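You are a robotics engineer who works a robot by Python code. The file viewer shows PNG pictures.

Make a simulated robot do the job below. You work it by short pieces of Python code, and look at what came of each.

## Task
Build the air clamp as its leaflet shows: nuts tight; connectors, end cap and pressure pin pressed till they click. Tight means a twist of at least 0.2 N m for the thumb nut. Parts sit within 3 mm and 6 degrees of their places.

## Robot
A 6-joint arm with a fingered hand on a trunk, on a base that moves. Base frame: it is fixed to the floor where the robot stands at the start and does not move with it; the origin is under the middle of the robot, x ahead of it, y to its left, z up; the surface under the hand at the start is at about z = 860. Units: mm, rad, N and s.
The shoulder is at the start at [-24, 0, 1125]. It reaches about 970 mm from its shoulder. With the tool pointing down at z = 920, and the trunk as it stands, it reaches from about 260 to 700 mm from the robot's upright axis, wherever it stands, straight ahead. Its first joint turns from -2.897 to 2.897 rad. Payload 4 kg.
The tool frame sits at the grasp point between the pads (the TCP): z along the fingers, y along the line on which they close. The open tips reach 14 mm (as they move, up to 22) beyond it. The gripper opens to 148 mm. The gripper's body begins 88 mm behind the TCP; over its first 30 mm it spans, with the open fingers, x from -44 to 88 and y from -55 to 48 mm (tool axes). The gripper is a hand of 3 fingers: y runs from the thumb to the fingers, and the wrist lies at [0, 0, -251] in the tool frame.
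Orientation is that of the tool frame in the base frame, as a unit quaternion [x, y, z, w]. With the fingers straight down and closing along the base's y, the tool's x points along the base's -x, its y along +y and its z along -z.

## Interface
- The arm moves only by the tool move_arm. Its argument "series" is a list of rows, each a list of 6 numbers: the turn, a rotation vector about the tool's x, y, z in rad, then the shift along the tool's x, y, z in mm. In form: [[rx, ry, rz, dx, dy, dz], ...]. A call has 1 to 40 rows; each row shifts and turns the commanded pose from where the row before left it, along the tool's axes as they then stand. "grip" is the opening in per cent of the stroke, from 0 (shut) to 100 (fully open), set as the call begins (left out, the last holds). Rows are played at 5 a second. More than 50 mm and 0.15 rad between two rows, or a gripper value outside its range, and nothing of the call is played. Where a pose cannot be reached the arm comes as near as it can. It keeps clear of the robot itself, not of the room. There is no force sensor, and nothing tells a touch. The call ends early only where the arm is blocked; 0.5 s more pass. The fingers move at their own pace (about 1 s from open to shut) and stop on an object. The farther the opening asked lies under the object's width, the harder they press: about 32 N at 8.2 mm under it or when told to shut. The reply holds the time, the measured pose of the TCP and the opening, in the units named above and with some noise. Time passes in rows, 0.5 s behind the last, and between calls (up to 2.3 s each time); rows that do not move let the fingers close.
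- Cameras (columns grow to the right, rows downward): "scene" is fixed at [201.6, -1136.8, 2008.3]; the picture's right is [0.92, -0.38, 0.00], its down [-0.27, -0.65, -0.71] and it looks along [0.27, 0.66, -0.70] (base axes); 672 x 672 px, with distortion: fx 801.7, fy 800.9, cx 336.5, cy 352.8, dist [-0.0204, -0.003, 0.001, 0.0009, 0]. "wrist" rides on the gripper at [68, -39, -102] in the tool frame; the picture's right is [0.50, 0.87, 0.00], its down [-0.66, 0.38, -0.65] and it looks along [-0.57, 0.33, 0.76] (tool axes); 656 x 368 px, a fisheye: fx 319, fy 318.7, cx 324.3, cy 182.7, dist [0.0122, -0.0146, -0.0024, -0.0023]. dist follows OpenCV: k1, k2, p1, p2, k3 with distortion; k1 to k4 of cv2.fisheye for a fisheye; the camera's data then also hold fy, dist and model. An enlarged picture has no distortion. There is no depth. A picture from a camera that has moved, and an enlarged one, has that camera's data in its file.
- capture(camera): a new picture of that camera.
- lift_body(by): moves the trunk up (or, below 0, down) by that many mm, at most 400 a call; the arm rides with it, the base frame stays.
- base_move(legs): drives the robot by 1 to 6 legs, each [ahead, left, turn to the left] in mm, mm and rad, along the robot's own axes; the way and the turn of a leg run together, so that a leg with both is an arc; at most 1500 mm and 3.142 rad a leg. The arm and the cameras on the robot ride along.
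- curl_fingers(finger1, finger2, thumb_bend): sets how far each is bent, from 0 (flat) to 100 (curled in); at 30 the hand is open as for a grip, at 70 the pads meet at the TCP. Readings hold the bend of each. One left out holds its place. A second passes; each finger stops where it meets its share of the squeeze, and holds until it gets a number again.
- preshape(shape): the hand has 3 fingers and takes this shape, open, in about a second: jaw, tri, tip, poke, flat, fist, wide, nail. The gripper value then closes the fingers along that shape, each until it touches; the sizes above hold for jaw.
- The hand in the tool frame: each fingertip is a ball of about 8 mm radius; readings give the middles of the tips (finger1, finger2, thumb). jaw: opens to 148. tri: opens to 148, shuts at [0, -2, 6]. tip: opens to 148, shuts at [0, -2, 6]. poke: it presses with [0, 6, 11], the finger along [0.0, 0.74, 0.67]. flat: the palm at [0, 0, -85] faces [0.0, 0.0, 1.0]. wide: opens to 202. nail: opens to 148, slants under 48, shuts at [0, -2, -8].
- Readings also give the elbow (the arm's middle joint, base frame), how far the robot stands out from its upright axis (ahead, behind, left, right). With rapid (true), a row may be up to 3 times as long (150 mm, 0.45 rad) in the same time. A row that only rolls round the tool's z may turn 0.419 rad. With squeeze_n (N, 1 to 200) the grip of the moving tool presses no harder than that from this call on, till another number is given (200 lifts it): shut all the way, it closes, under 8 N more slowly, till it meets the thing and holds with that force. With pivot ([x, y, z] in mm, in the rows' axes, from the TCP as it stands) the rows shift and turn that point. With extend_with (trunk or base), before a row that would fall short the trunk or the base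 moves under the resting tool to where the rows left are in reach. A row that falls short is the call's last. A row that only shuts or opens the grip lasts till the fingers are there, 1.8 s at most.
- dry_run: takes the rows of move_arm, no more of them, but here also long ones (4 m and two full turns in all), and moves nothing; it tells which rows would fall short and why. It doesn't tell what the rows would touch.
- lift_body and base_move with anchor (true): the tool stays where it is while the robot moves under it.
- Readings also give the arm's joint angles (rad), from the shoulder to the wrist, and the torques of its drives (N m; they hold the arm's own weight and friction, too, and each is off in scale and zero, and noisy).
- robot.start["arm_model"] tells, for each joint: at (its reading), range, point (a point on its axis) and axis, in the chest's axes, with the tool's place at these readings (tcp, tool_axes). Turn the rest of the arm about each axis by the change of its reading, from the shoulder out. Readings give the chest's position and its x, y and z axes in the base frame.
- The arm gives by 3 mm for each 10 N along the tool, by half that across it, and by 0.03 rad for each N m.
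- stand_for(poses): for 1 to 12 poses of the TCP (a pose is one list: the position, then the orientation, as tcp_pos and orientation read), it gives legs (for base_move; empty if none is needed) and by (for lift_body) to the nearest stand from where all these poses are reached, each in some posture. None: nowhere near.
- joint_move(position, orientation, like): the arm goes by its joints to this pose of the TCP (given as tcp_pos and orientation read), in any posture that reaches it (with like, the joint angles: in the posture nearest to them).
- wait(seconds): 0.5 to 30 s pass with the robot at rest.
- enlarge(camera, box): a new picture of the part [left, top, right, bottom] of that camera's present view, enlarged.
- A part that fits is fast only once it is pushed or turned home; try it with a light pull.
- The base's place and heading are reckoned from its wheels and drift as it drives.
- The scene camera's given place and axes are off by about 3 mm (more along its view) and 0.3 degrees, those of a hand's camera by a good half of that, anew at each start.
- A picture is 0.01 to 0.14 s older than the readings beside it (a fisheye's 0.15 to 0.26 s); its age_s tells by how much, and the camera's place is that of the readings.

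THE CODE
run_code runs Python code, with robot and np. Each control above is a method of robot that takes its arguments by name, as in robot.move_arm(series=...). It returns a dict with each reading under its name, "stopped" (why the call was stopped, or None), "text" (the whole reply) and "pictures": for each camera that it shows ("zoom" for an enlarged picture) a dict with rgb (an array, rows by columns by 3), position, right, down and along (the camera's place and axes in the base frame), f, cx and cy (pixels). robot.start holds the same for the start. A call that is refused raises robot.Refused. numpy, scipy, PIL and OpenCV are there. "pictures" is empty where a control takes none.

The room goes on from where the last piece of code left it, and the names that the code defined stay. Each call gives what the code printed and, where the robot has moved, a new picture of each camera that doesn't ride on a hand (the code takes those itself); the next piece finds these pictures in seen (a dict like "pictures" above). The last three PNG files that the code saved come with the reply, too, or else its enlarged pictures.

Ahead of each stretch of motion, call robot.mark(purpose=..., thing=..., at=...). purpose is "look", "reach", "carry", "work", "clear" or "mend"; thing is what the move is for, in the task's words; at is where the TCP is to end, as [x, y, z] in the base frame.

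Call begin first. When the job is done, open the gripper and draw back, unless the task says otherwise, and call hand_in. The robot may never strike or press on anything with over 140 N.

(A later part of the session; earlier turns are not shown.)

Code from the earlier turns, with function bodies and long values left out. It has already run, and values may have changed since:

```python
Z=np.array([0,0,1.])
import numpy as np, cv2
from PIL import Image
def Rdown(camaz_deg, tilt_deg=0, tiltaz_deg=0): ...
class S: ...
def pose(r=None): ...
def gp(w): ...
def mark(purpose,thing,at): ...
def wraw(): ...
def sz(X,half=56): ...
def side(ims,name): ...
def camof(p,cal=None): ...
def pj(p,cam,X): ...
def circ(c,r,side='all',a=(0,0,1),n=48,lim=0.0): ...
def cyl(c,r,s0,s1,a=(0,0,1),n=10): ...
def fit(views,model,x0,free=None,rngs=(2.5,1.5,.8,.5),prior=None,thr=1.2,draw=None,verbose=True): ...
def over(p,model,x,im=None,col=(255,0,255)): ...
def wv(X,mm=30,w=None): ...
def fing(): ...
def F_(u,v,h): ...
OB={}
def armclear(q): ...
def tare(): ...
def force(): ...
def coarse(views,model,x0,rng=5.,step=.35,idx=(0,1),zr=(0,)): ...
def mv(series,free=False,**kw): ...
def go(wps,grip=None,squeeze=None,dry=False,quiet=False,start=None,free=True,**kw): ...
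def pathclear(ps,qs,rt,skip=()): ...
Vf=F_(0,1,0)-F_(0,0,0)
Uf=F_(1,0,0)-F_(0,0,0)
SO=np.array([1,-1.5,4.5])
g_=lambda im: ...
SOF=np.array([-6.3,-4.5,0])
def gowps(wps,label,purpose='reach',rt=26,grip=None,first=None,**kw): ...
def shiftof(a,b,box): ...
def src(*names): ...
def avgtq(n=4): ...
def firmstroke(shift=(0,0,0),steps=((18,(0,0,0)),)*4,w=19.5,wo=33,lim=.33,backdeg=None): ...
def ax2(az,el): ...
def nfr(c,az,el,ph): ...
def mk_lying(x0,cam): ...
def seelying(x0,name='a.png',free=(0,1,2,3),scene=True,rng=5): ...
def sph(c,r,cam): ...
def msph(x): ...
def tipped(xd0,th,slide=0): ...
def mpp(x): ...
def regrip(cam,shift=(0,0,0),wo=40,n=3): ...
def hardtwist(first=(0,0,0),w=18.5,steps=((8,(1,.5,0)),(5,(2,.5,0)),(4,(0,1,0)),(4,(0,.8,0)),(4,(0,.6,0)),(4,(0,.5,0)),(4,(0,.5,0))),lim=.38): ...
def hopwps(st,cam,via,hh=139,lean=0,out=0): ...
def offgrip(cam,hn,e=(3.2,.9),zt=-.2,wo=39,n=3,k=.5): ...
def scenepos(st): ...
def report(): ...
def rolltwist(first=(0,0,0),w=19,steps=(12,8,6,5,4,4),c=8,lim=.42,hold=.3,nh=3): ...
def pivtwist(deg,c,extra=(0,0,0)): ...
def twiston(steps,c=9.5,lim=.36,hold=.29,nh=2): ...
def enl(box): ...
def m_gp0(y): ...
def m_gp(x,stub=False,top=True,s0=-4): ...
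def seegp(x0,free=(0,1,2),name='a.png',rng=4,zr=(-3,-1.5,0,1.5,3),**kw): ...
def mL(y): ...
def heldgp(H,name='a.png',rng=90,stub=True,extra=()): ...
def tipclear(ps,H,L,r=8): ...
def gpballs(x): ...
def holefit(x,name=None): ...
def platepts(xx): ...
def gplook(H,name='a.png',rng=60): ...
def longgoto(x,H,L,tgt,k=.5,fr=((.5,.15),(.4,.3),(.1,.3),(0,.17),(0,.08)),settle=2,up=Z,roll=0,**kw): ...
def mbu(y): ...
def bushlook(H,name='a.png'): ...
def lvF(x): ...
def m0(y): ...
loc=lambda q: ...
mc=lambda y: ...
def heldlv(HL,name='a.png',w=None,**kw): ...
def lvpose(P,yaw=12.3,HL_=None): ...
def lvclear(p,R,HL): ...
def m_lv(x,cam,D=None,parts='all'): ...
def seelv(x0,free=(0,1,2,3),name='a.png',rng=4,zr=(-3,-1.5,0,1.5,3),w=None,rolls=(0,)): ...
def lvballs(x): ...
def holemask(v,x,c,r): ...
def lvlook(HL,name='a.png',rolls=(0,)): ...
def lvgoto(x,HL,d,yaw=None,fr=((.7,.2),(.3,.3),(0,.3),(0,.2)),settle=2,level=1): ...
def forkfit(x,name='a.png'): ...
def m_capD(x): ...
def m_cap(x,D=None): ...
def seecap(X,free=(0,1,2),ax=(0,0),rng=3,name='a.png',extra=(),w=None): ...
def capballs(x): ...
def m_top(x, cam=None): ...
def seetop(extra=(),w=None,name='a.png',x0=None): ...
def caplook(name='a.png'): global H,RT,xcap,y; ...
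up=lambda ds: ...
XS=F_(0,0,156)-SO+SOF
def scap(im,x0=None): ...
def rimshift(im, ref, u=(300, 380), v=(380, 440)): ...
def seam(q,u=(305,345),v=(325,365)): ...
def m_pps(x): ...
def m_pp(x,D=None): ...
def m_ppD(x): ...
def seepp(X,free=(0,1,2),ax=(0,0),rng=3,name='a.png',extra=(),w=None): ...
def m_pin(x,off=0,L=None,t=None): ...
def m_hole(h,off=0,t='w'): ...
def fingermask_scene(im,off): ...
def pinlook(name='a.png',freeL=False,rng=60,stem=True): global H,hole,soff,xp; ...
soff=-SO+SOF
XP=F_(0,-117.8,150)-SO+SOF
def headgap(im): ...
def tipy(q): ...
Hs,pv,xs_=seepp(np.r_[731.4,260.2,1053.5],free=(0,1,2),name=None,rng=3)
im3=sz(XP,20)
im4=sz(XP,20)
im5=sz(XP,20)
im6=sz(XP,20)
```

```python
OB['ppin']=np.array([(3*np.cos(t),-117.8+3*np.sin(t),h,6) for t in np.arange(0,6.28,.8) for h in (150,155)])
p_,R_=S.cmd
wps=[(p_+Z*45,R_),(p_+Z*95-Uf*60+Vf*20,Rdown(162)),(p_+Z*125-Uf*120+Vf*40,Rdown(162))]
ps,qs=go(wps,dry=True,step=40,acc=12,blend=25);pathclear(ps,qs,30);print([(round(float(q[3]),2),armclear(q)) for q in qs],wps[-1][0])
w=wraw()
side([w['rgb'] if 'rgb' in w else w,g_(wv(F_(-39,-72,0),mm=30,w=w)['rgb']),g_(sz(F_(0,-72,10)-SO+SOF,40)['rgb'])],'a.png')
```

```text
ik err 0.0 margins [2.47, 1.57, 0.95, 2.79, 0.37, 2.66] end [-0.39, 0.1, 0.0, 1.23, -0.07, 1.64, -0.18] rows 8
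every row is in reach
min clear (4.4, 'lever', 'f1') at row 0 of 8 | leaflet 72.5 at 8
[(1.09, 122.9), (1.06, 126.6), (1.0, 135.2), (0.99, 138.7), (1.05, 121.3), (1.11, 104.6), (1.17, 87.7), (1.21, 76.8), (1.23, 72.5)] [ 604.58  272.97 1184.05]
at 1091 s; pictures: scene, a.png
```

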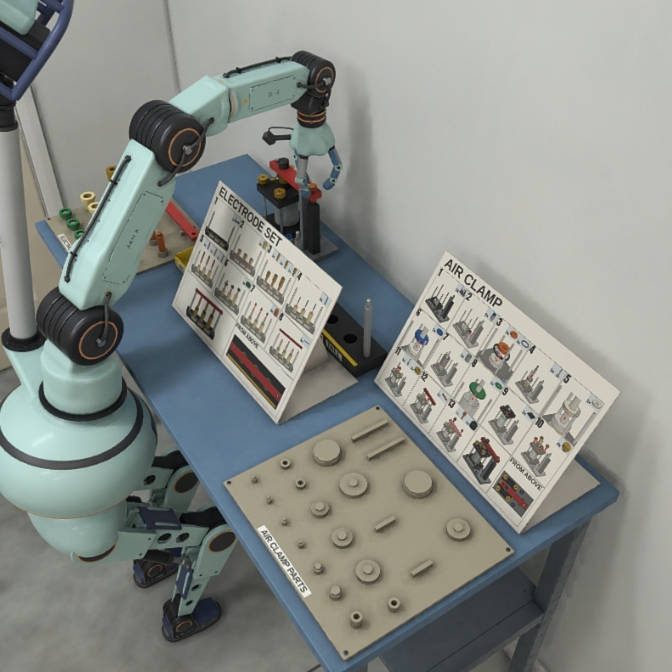

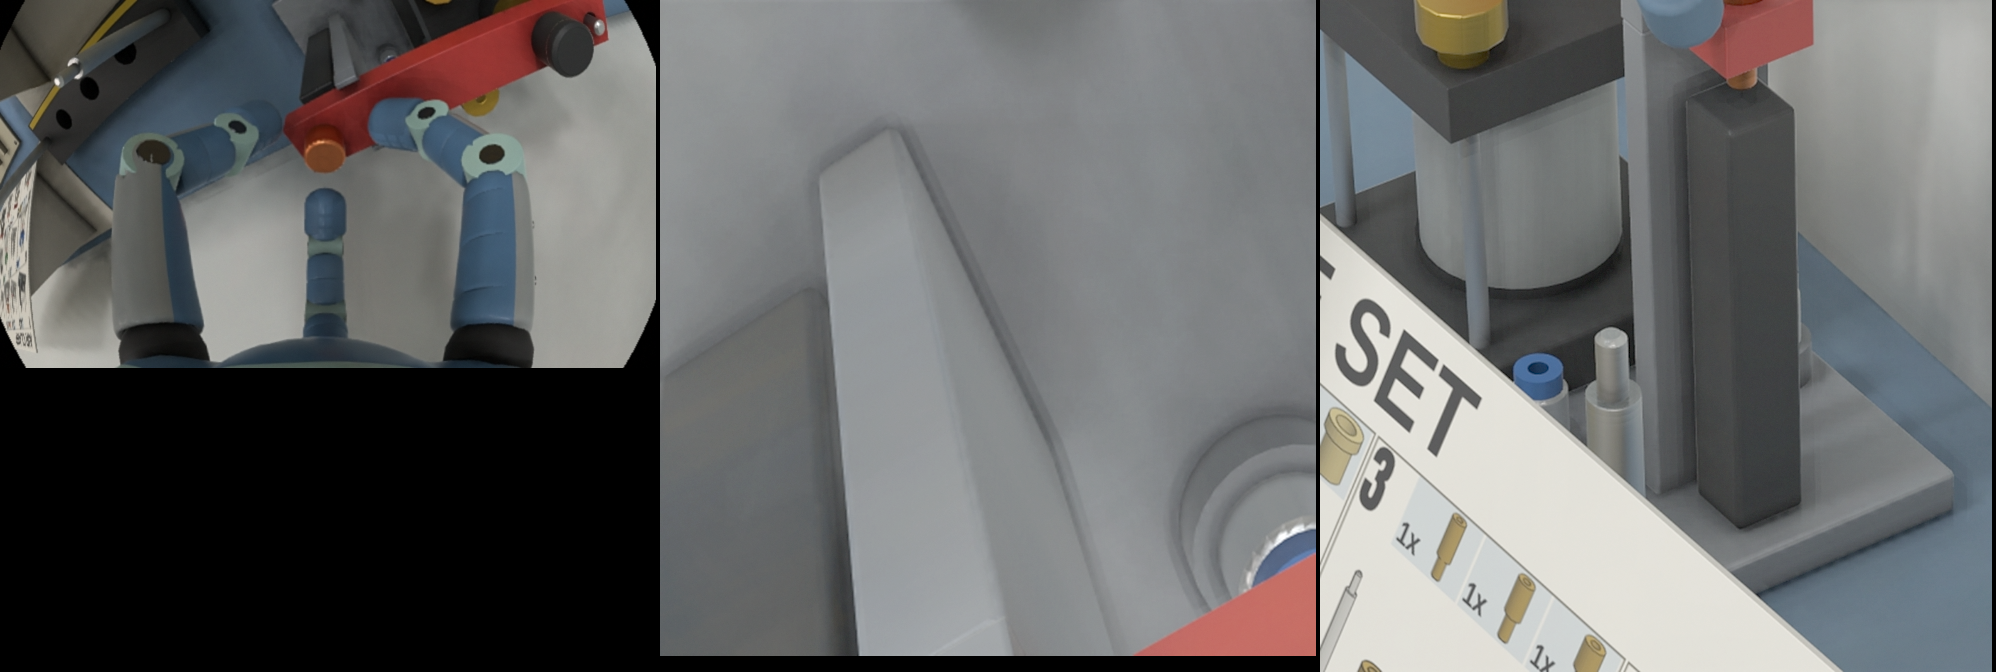

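View /workdir/runs/start0/a.png

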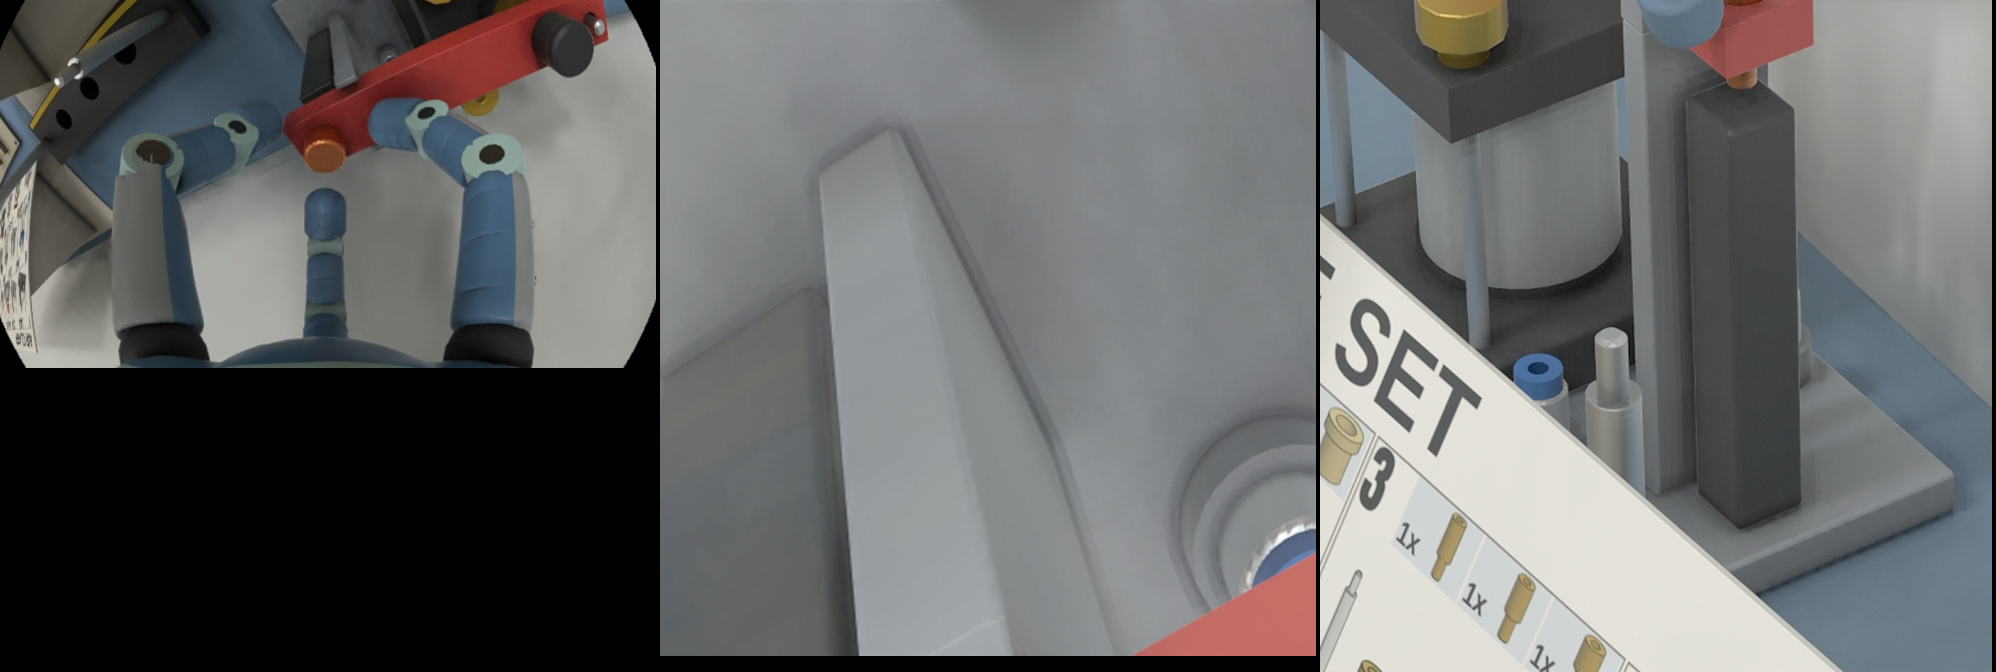

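```python
gowps(wps,'air clamp','clear',rt=48,grip=gp(80),step=40,acc=12,blend=25);fing()
w=wraw()
A=sz(F_(0,-40,85)-SO+SOF,75);B=wv(F_(0,-45,80),mm=105,w=w)
side([g_(A['rgb']),g_(B['rgb']),g_(wv(F_(0,-72,5),mm=60,w=w)['rgb'])],'a.png')
```

```text
ik err 0.0 margins [2.47, 1.57, 0.95, 2.79, 0.37, 2.66] end [-0.39, 0.1, 0.0, 1.23, -0.07, 1.64, -0.18] rows 8
every row is in reach
min clear (4.7, 'lever', 'f1') at row 0 of 8 | leaflet 72.5 at 8
at [ 605.1  274.1 1183.8] err [ 0.5  1.1 -0.2] rot err [2.0, -5.0, 1.0] cmd err [0.  0.2 0. ] w 79.2 t 1092.8
tips [[40.7, 23.9, 6.5], [-40.9, 23.4, 5.8], [-0.1, -48.5, 6.2]] centre [ 0.1 -0.9  6.2] r 47.6 w 79.2 [48.0, 49.0, 49.0]
at 1093 s; pictures: scene, a.png
```

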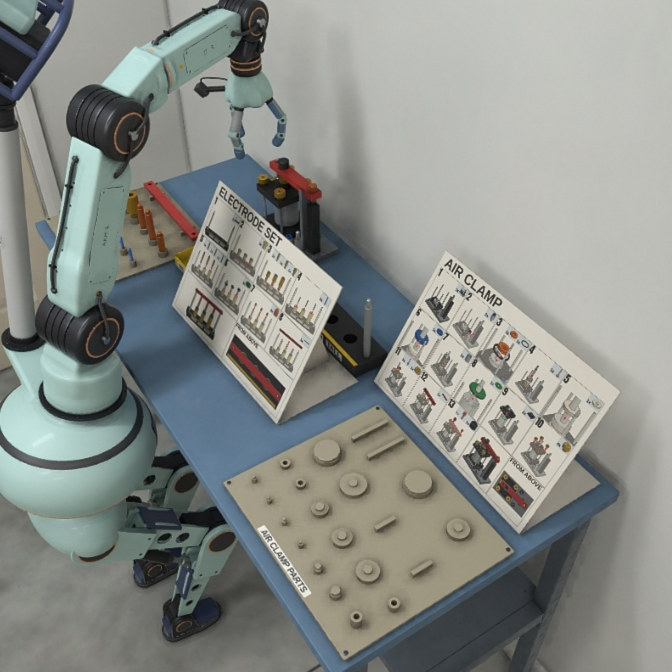

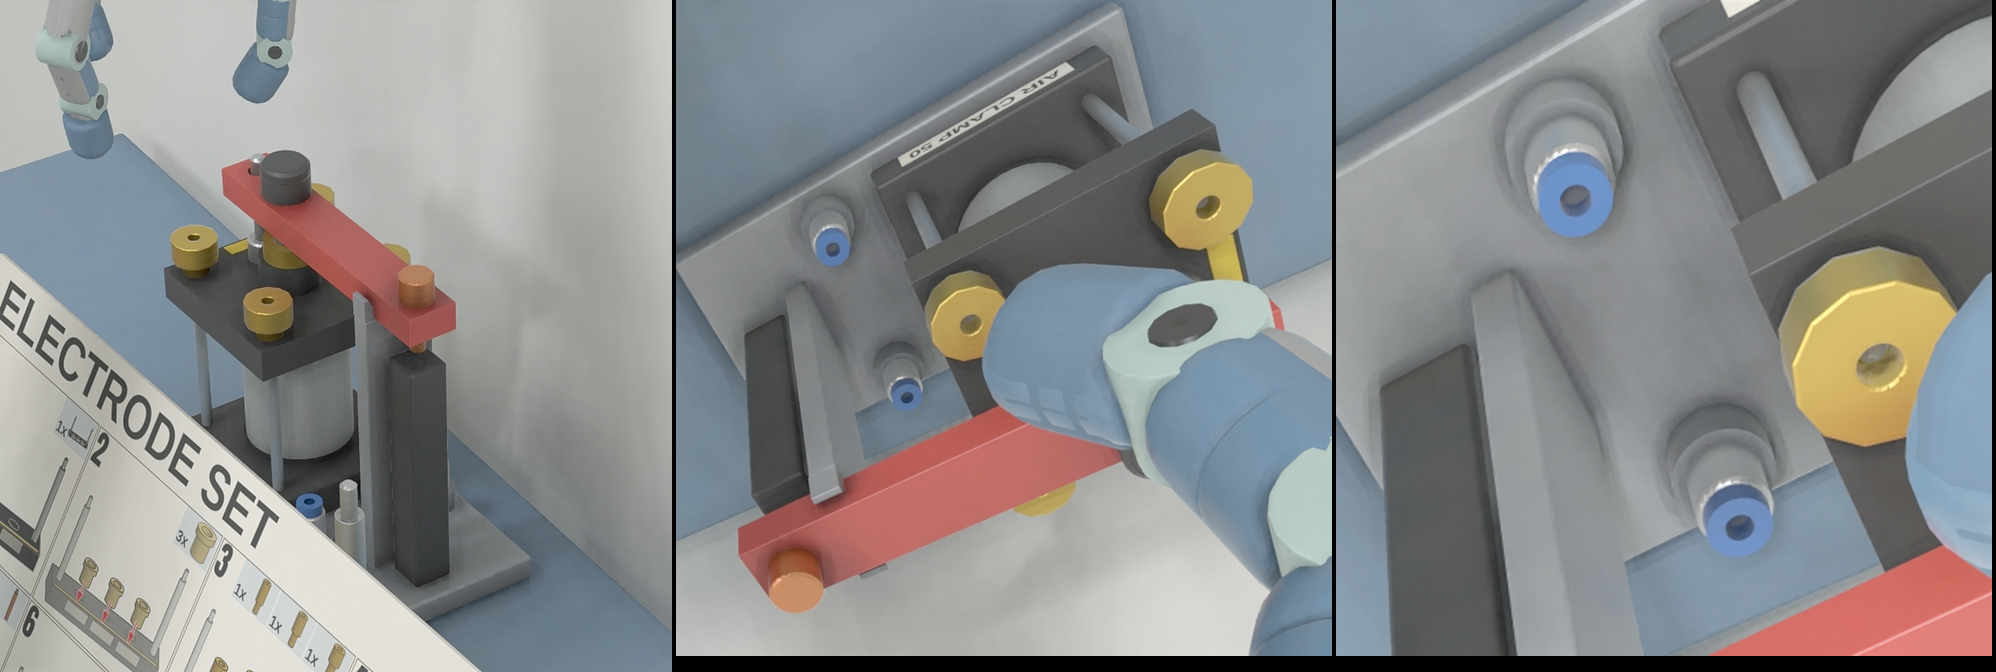

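View /workdir/runs/start0/a.png

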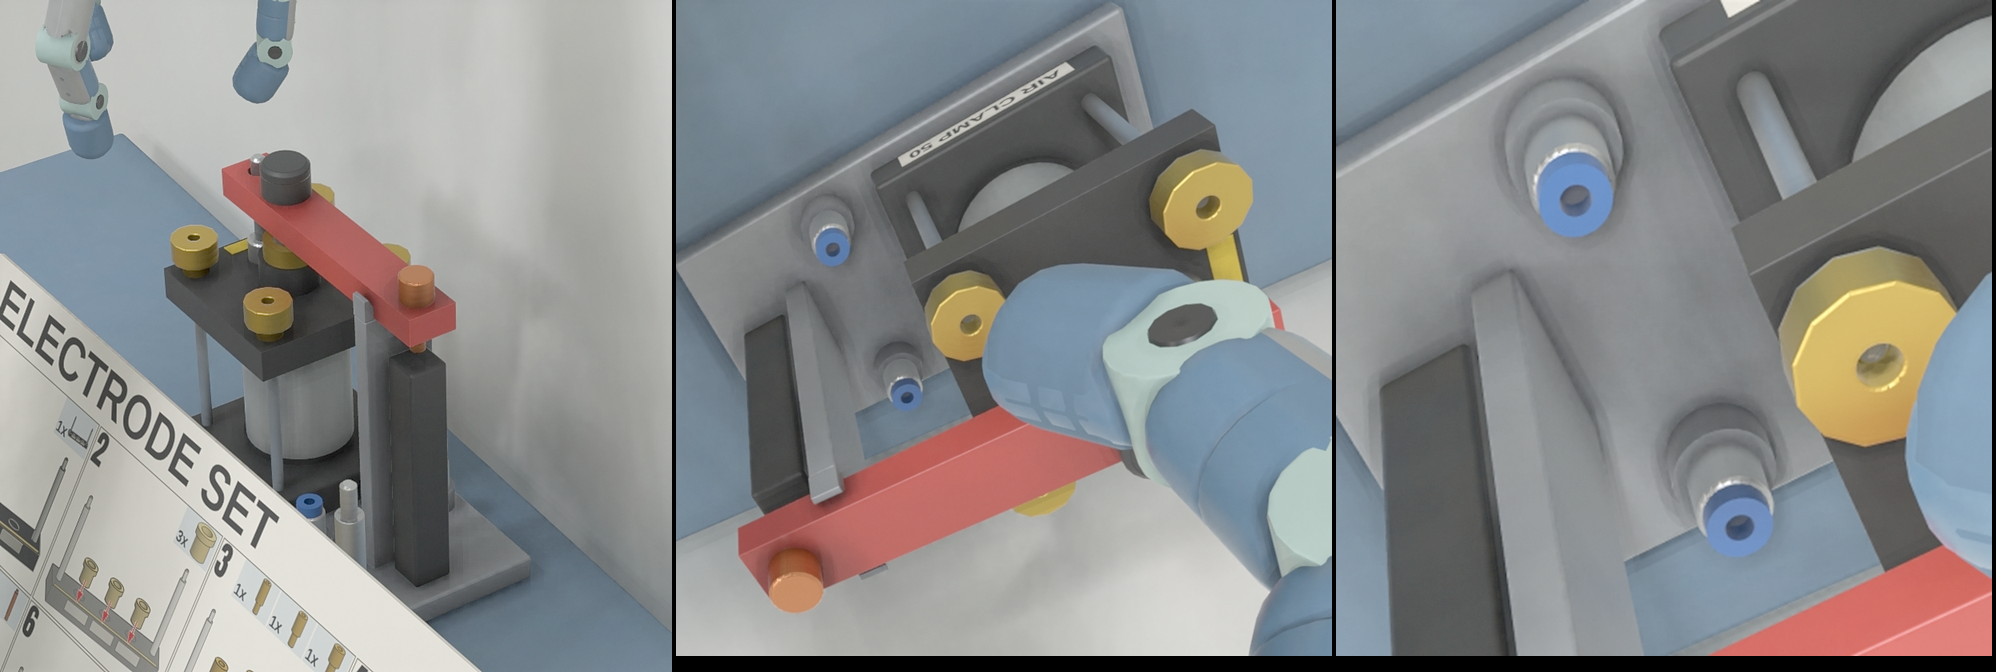

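```python
ims=[]
for su in (-1,1):
    y0=F_(su*39,-72,-10);q=wv(y0+Z*8,mm=22,w=w)
    def m(x):
        c=x[:3];return [circ(c,10.96,'near',n=60,lim=-.2),circ(c-Z*12,10.96,'near',n=60,lim=.2),circ(c+Z*x[3],7.9,'near',n=50,lim=.2),circ(c+Z*x[4],6.75,'all',n=50),circ(c+Z*x[4],2.93,'all',n=30),circ(c+Z*(x[4]-5.95),6.75,'near',n=40,lim=.3)]
    x0=coarse([q],m,np.r_[y0,0,22],rng=6,step=.4,zr=(-3,0,3));xf=fit([q],m,x0,free=(0,1,2,3,4),rngs=(1.5,1,.6,.4))
    print(su,'gap %.2f top above socket %.2f'%(xf[3],xf[4]));ims.append(g_(over(q,m,xf)))
side(ims,'c.png')
r=robot.capture(camera='scene');cur=r['pictures']['scene']['rgb'];st=robot.start['pictures']['scene']['rgb']
Image.fromarray(np.hstack([st,cur])).save('d.png')
```

```text
fit [683.92, 298.06, 885.81, -0.44, 19.91] sd [0.21, 0.01, 0.62, 0.14, 0.14] n 170 / 185 inl 156 med 0.046
-1 gap -0.44 top above socket 19.91
fit [759.84, 314.36, 884.1, 1.83, 21.9] sd [0.15, 0.01, 0.28, 0.04, 0.04] n 184 / 185 inl 177 med 0.025
1 gap 1.83 top above socket 21.90
at 1093 s; pictures: c.png, d.png
```

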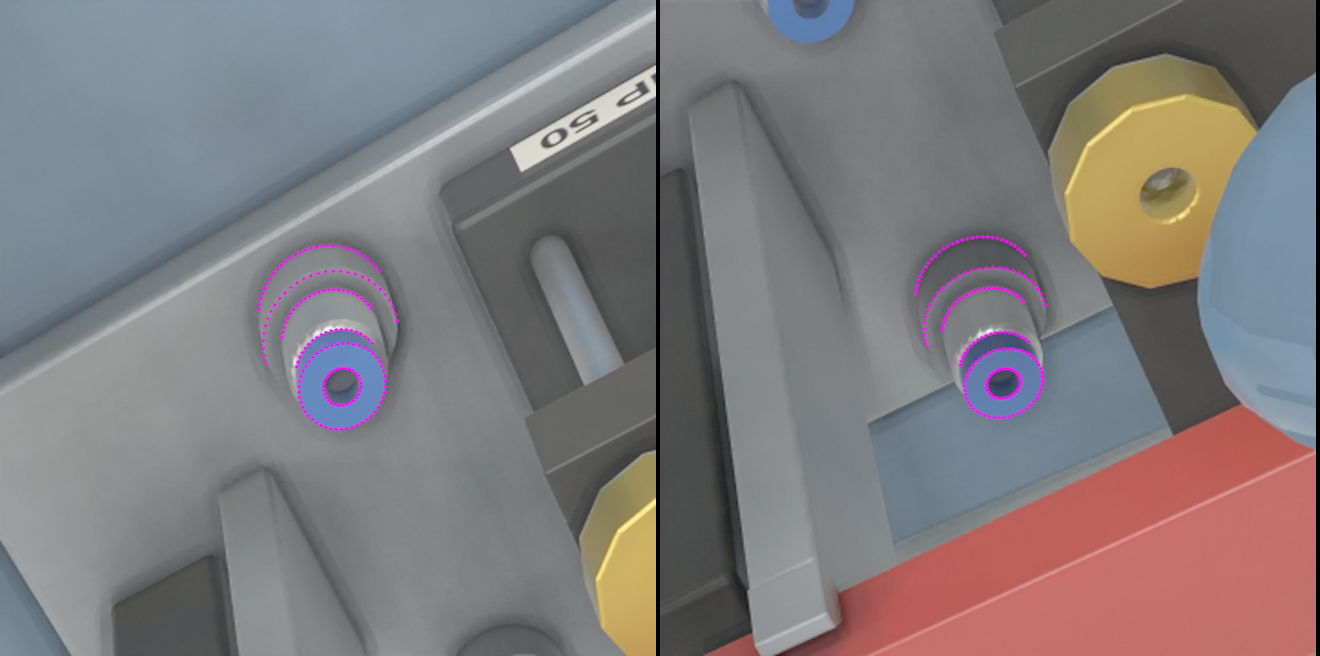

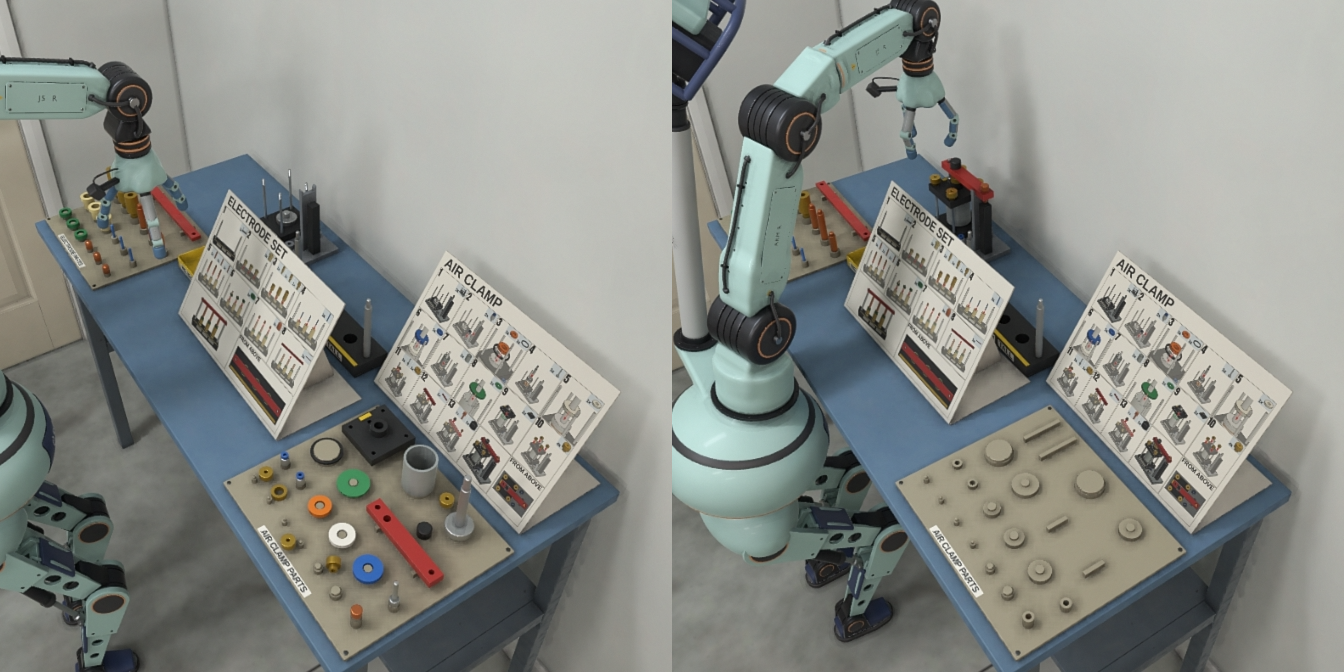

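View /workdir/runs/start0/c.png

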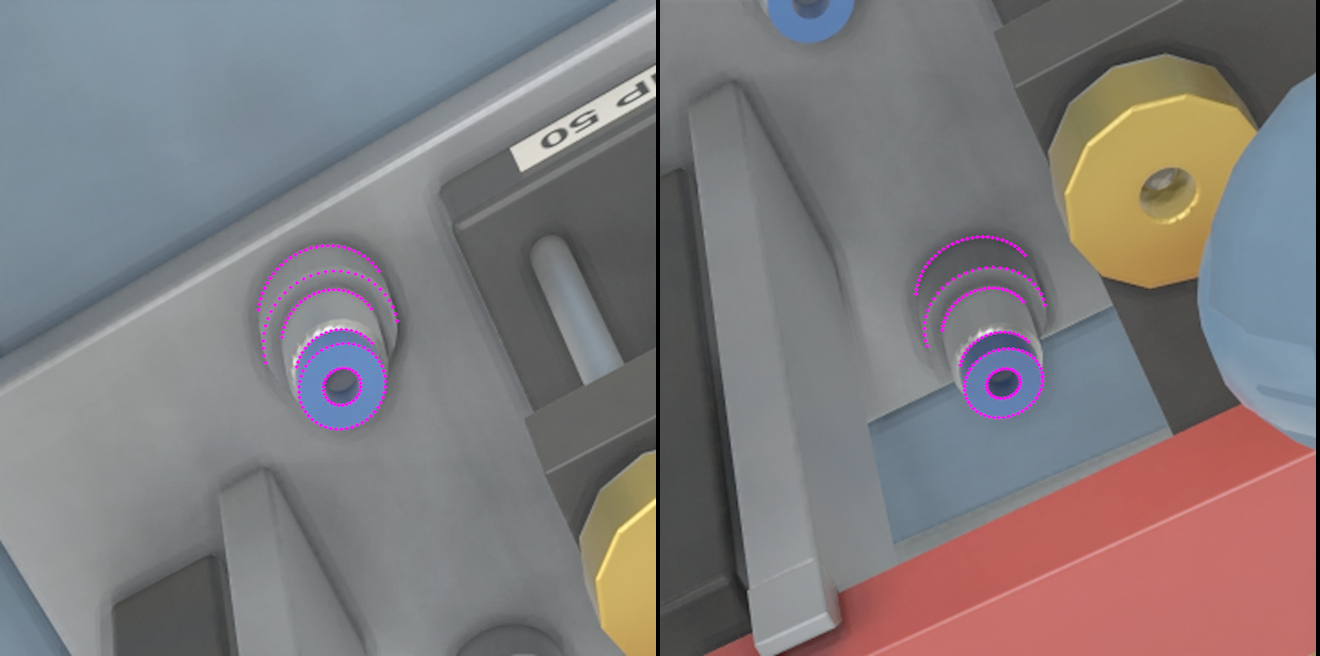

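View /workdir/runs/start0/d.png

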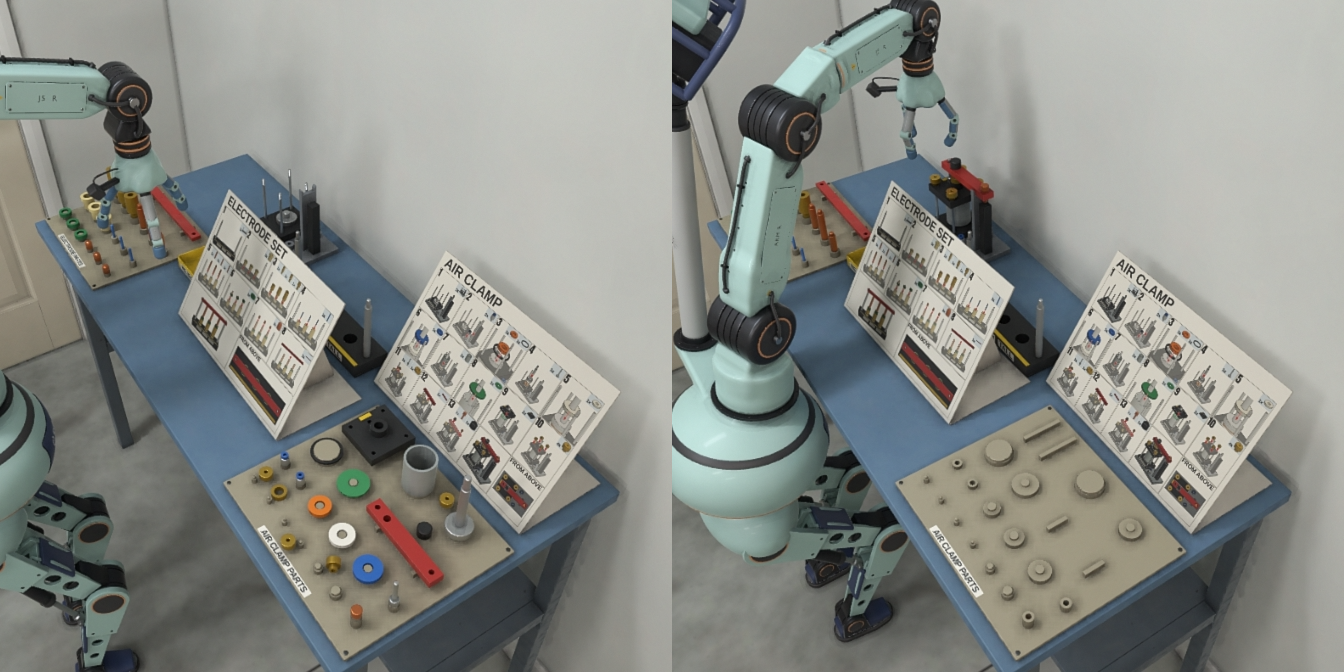

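```python
XF=F_(39,-72,0)+soff;XN=F_(-39,-72,0)+soff
def avg(X,half,n=6):
    a=[sz(X,half) for _ in range(n)];q=dict(a[0]);q['rgb']=np.mean([b['rgb'] for b in a],0).astype(np.uint8);return q
sF=avg(XF,10);sN=avg(XN,10)
print(sF['f']/np.linalg.norm(XF-sF['position']))
def st_(im): 
    a=im.astype(float);return np.clip((a-20)/(150-20)*255,0,255).astype(np.uint8)
side([st_(sF['rgb']),st_(sN['rgb'])],'a.png')
```

```text
6.317115994425385
at 1093 s; pictures: a.png
```

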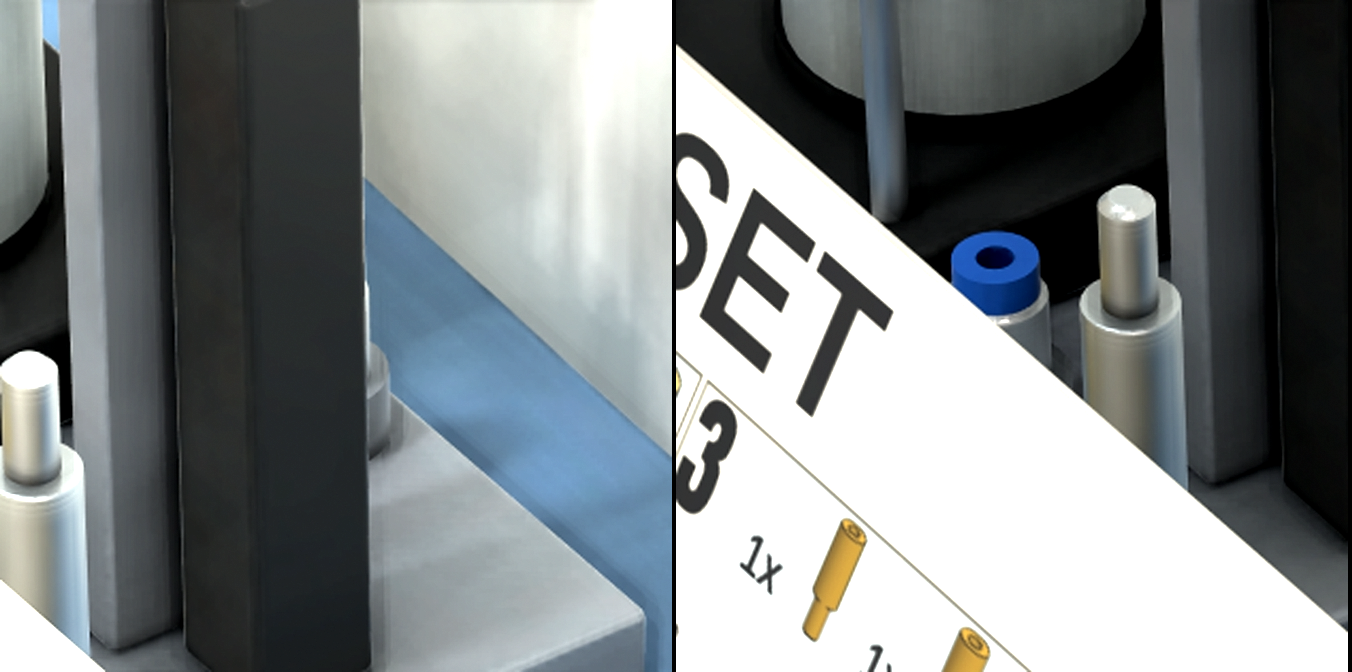

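View /workdir/runs/start0/a.png

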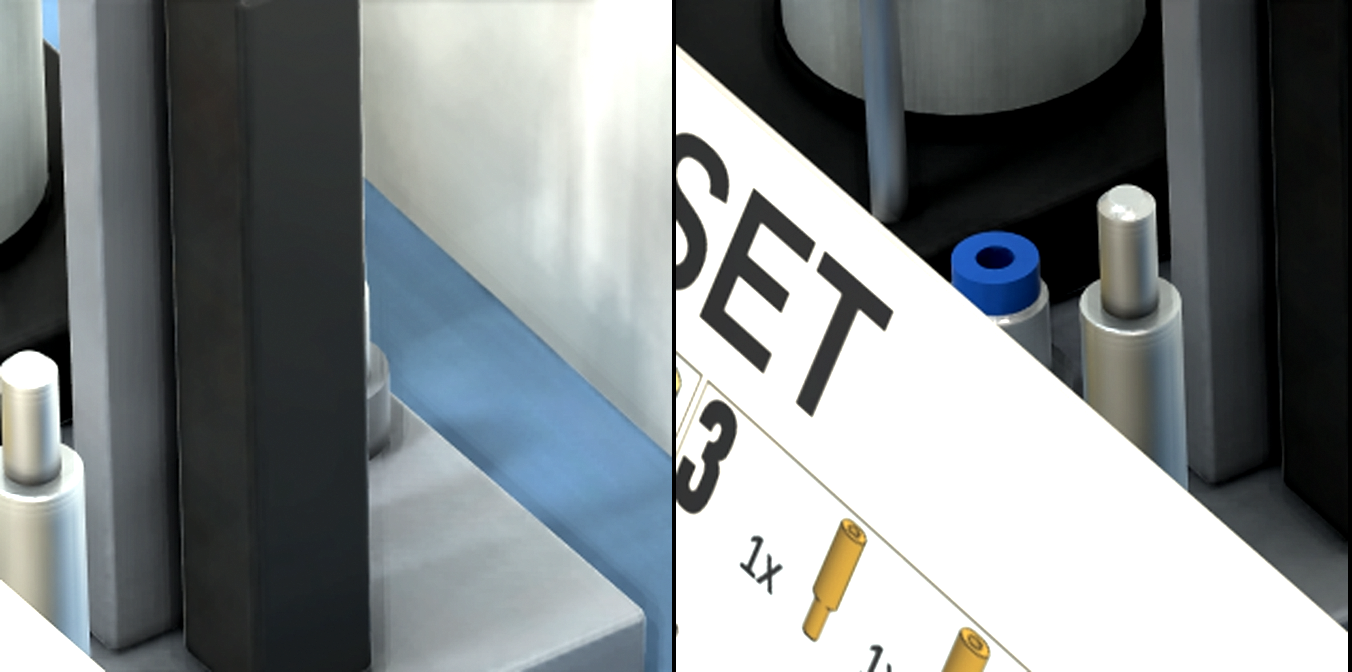

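```python
def msock(x): return [circ(x[:3],10.96,'all',n=200),circ(x[:3]-Z*12,10.96,'near',n=200,lim=-.05),cyl(x[:3],10.96,-11,-1,n=20)]
cam=camof(sF);mk=np.ones(sF['rgb'].shape[:2],bool);mk[:,373:420]=False;sF['mask']=mk
y0=F_(39,-72,-10)+soff;rt=np.cross(y0-sF['position'],Z);rt/=np.linalg.norm(rt)
mm_=lambda z:msock(y0+rt*z[0]+Z*z[1])
z=fit([sF],mm_,np.zeros(2),rngs=(2,1.5,1,.6));yF=y0+rt*z[0]+Z*z[1]
# near connector top in the scene
mt=lambda z:[circ(F_(-39,-72,12)+soff+rt*z[0]+Z*z[1],6.75,'all',n=60),circ(F_(-39,-72,12)+soff+rt*z[0]+Z*z[1],2.93,'all',n=30)]
zn=fit([sN],mt,np.zeros(2),rngs=(2,1.5,1,.6));print('far socket offset',z,'near top offset (22 assumed)',zn)
def crop(p,prs,box,s=6):
    im=cv2.resize(st_(p['rgb'])[box[1]:box[3],box[0]:box[2]],None,fx=s,fy=s,interpolation=cv2.INTER_CUBIC).copy()
    for c,r,col in prs:
        an=np.linspace(0,2*np.pi,90)[:,None];q=pj(p,camof(p),c+r*np.c_[np.cos(an),np.sin(an),0*an])
        for u,v in q: cv2.circle(im,(int((u-box[0]+.5)*s),int((v-box[1]+.5)*s)),1,col,-1)
    return im
tN=F_(-39,-72,12)+soff+rt*zn[0]+Z*zn[1]
A=crop(sF,[(yF,10.96,(255,0,255)),(yF-Z*12,10.96,(255,0,255)),(yF+Z*14.8,7.9,(0,255,0)),(yF,7.9,(0,255,0))],(330,255,410,470),5)
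B=crop(sF,[],(330,255,410,470),5)
C=crop(sN,[(tN,6.75,(255,0,255)),(tN-Z*7.2,7.9,(0,255,0))],(305,215,385,430),5)
Image.fromarray(np.hstack([A,B,C])).save('b.png')
```

```text
fit [-1.88, 0.25] sd [0.03, 0.05] n 85 / 340 inl 71 med 0.080
fit [-1.26, 0.45] sd [0.01, 0.01] n 89 / 90 inl 85 med 0.025
far socket offset [-1.88  0.25] near top offset (22 assumed) [-1.26  0.45]
at 1093 s; pictures: b.png
```

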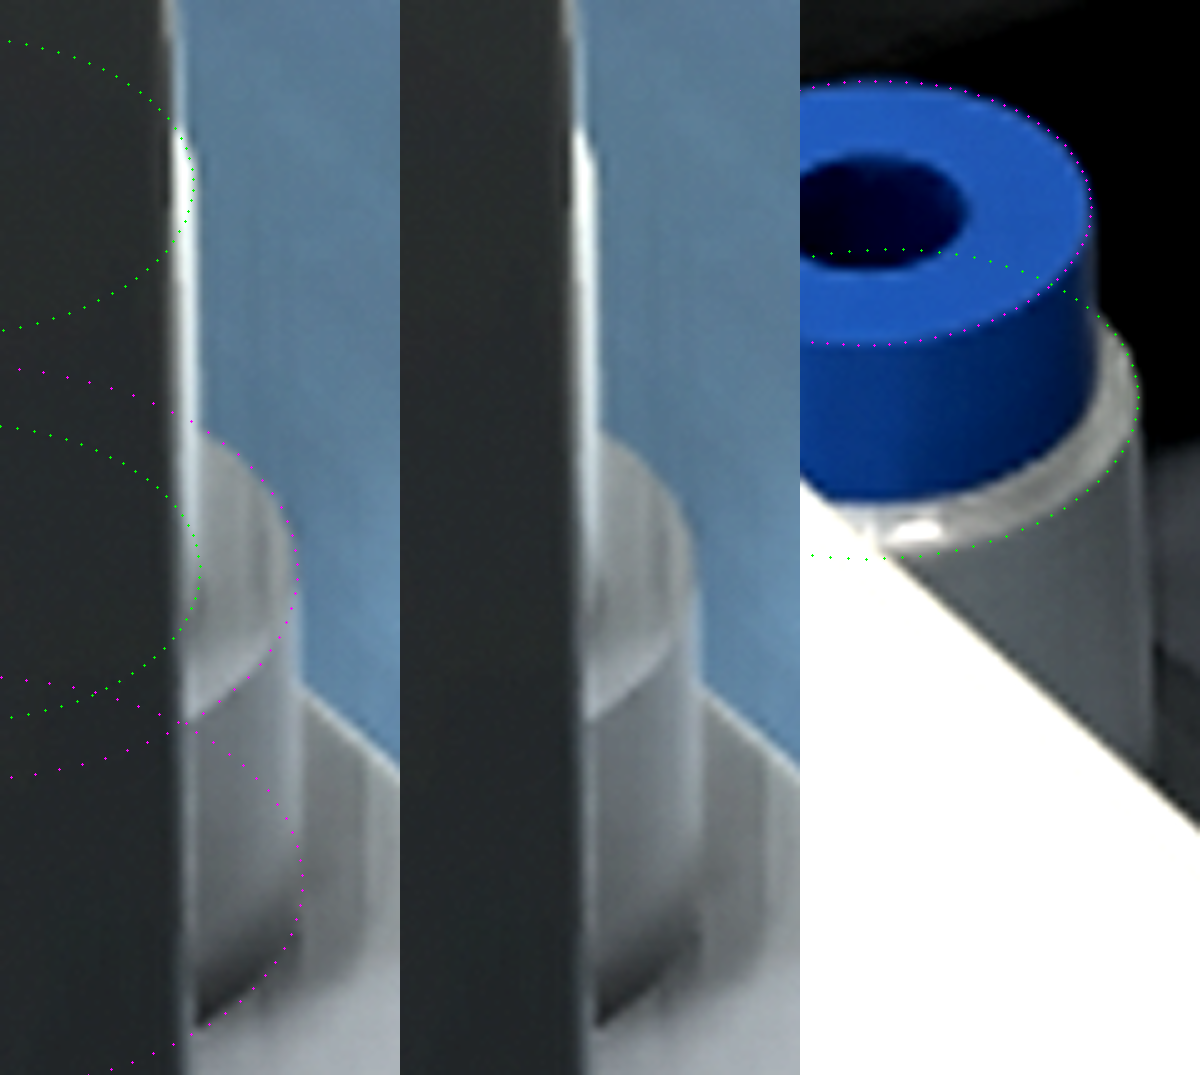

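View /workdir/runs/start0/b.png

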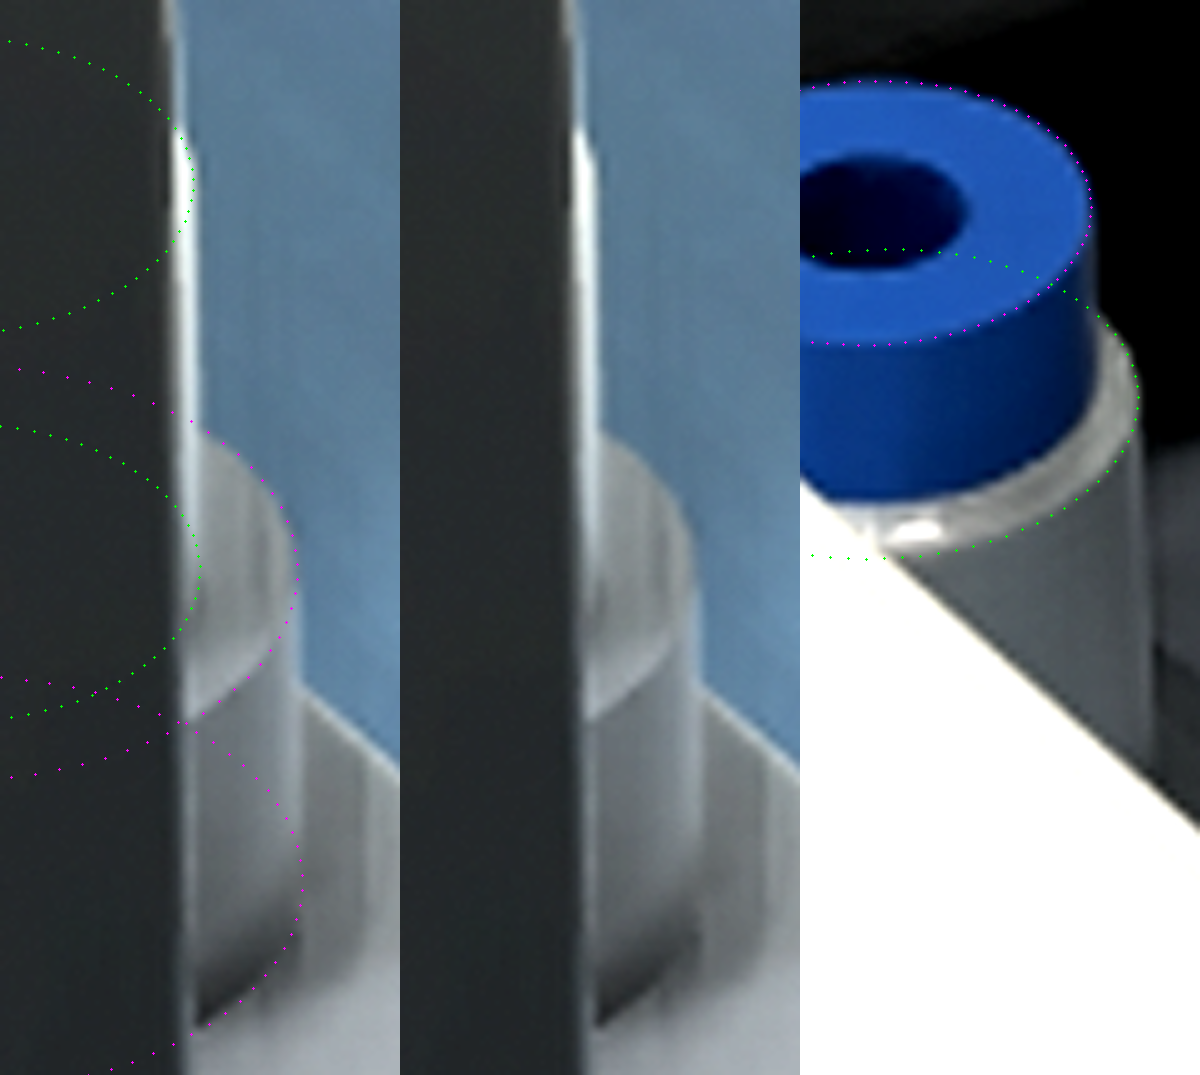

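Request:
hand_in()

```text
Handed in.
```

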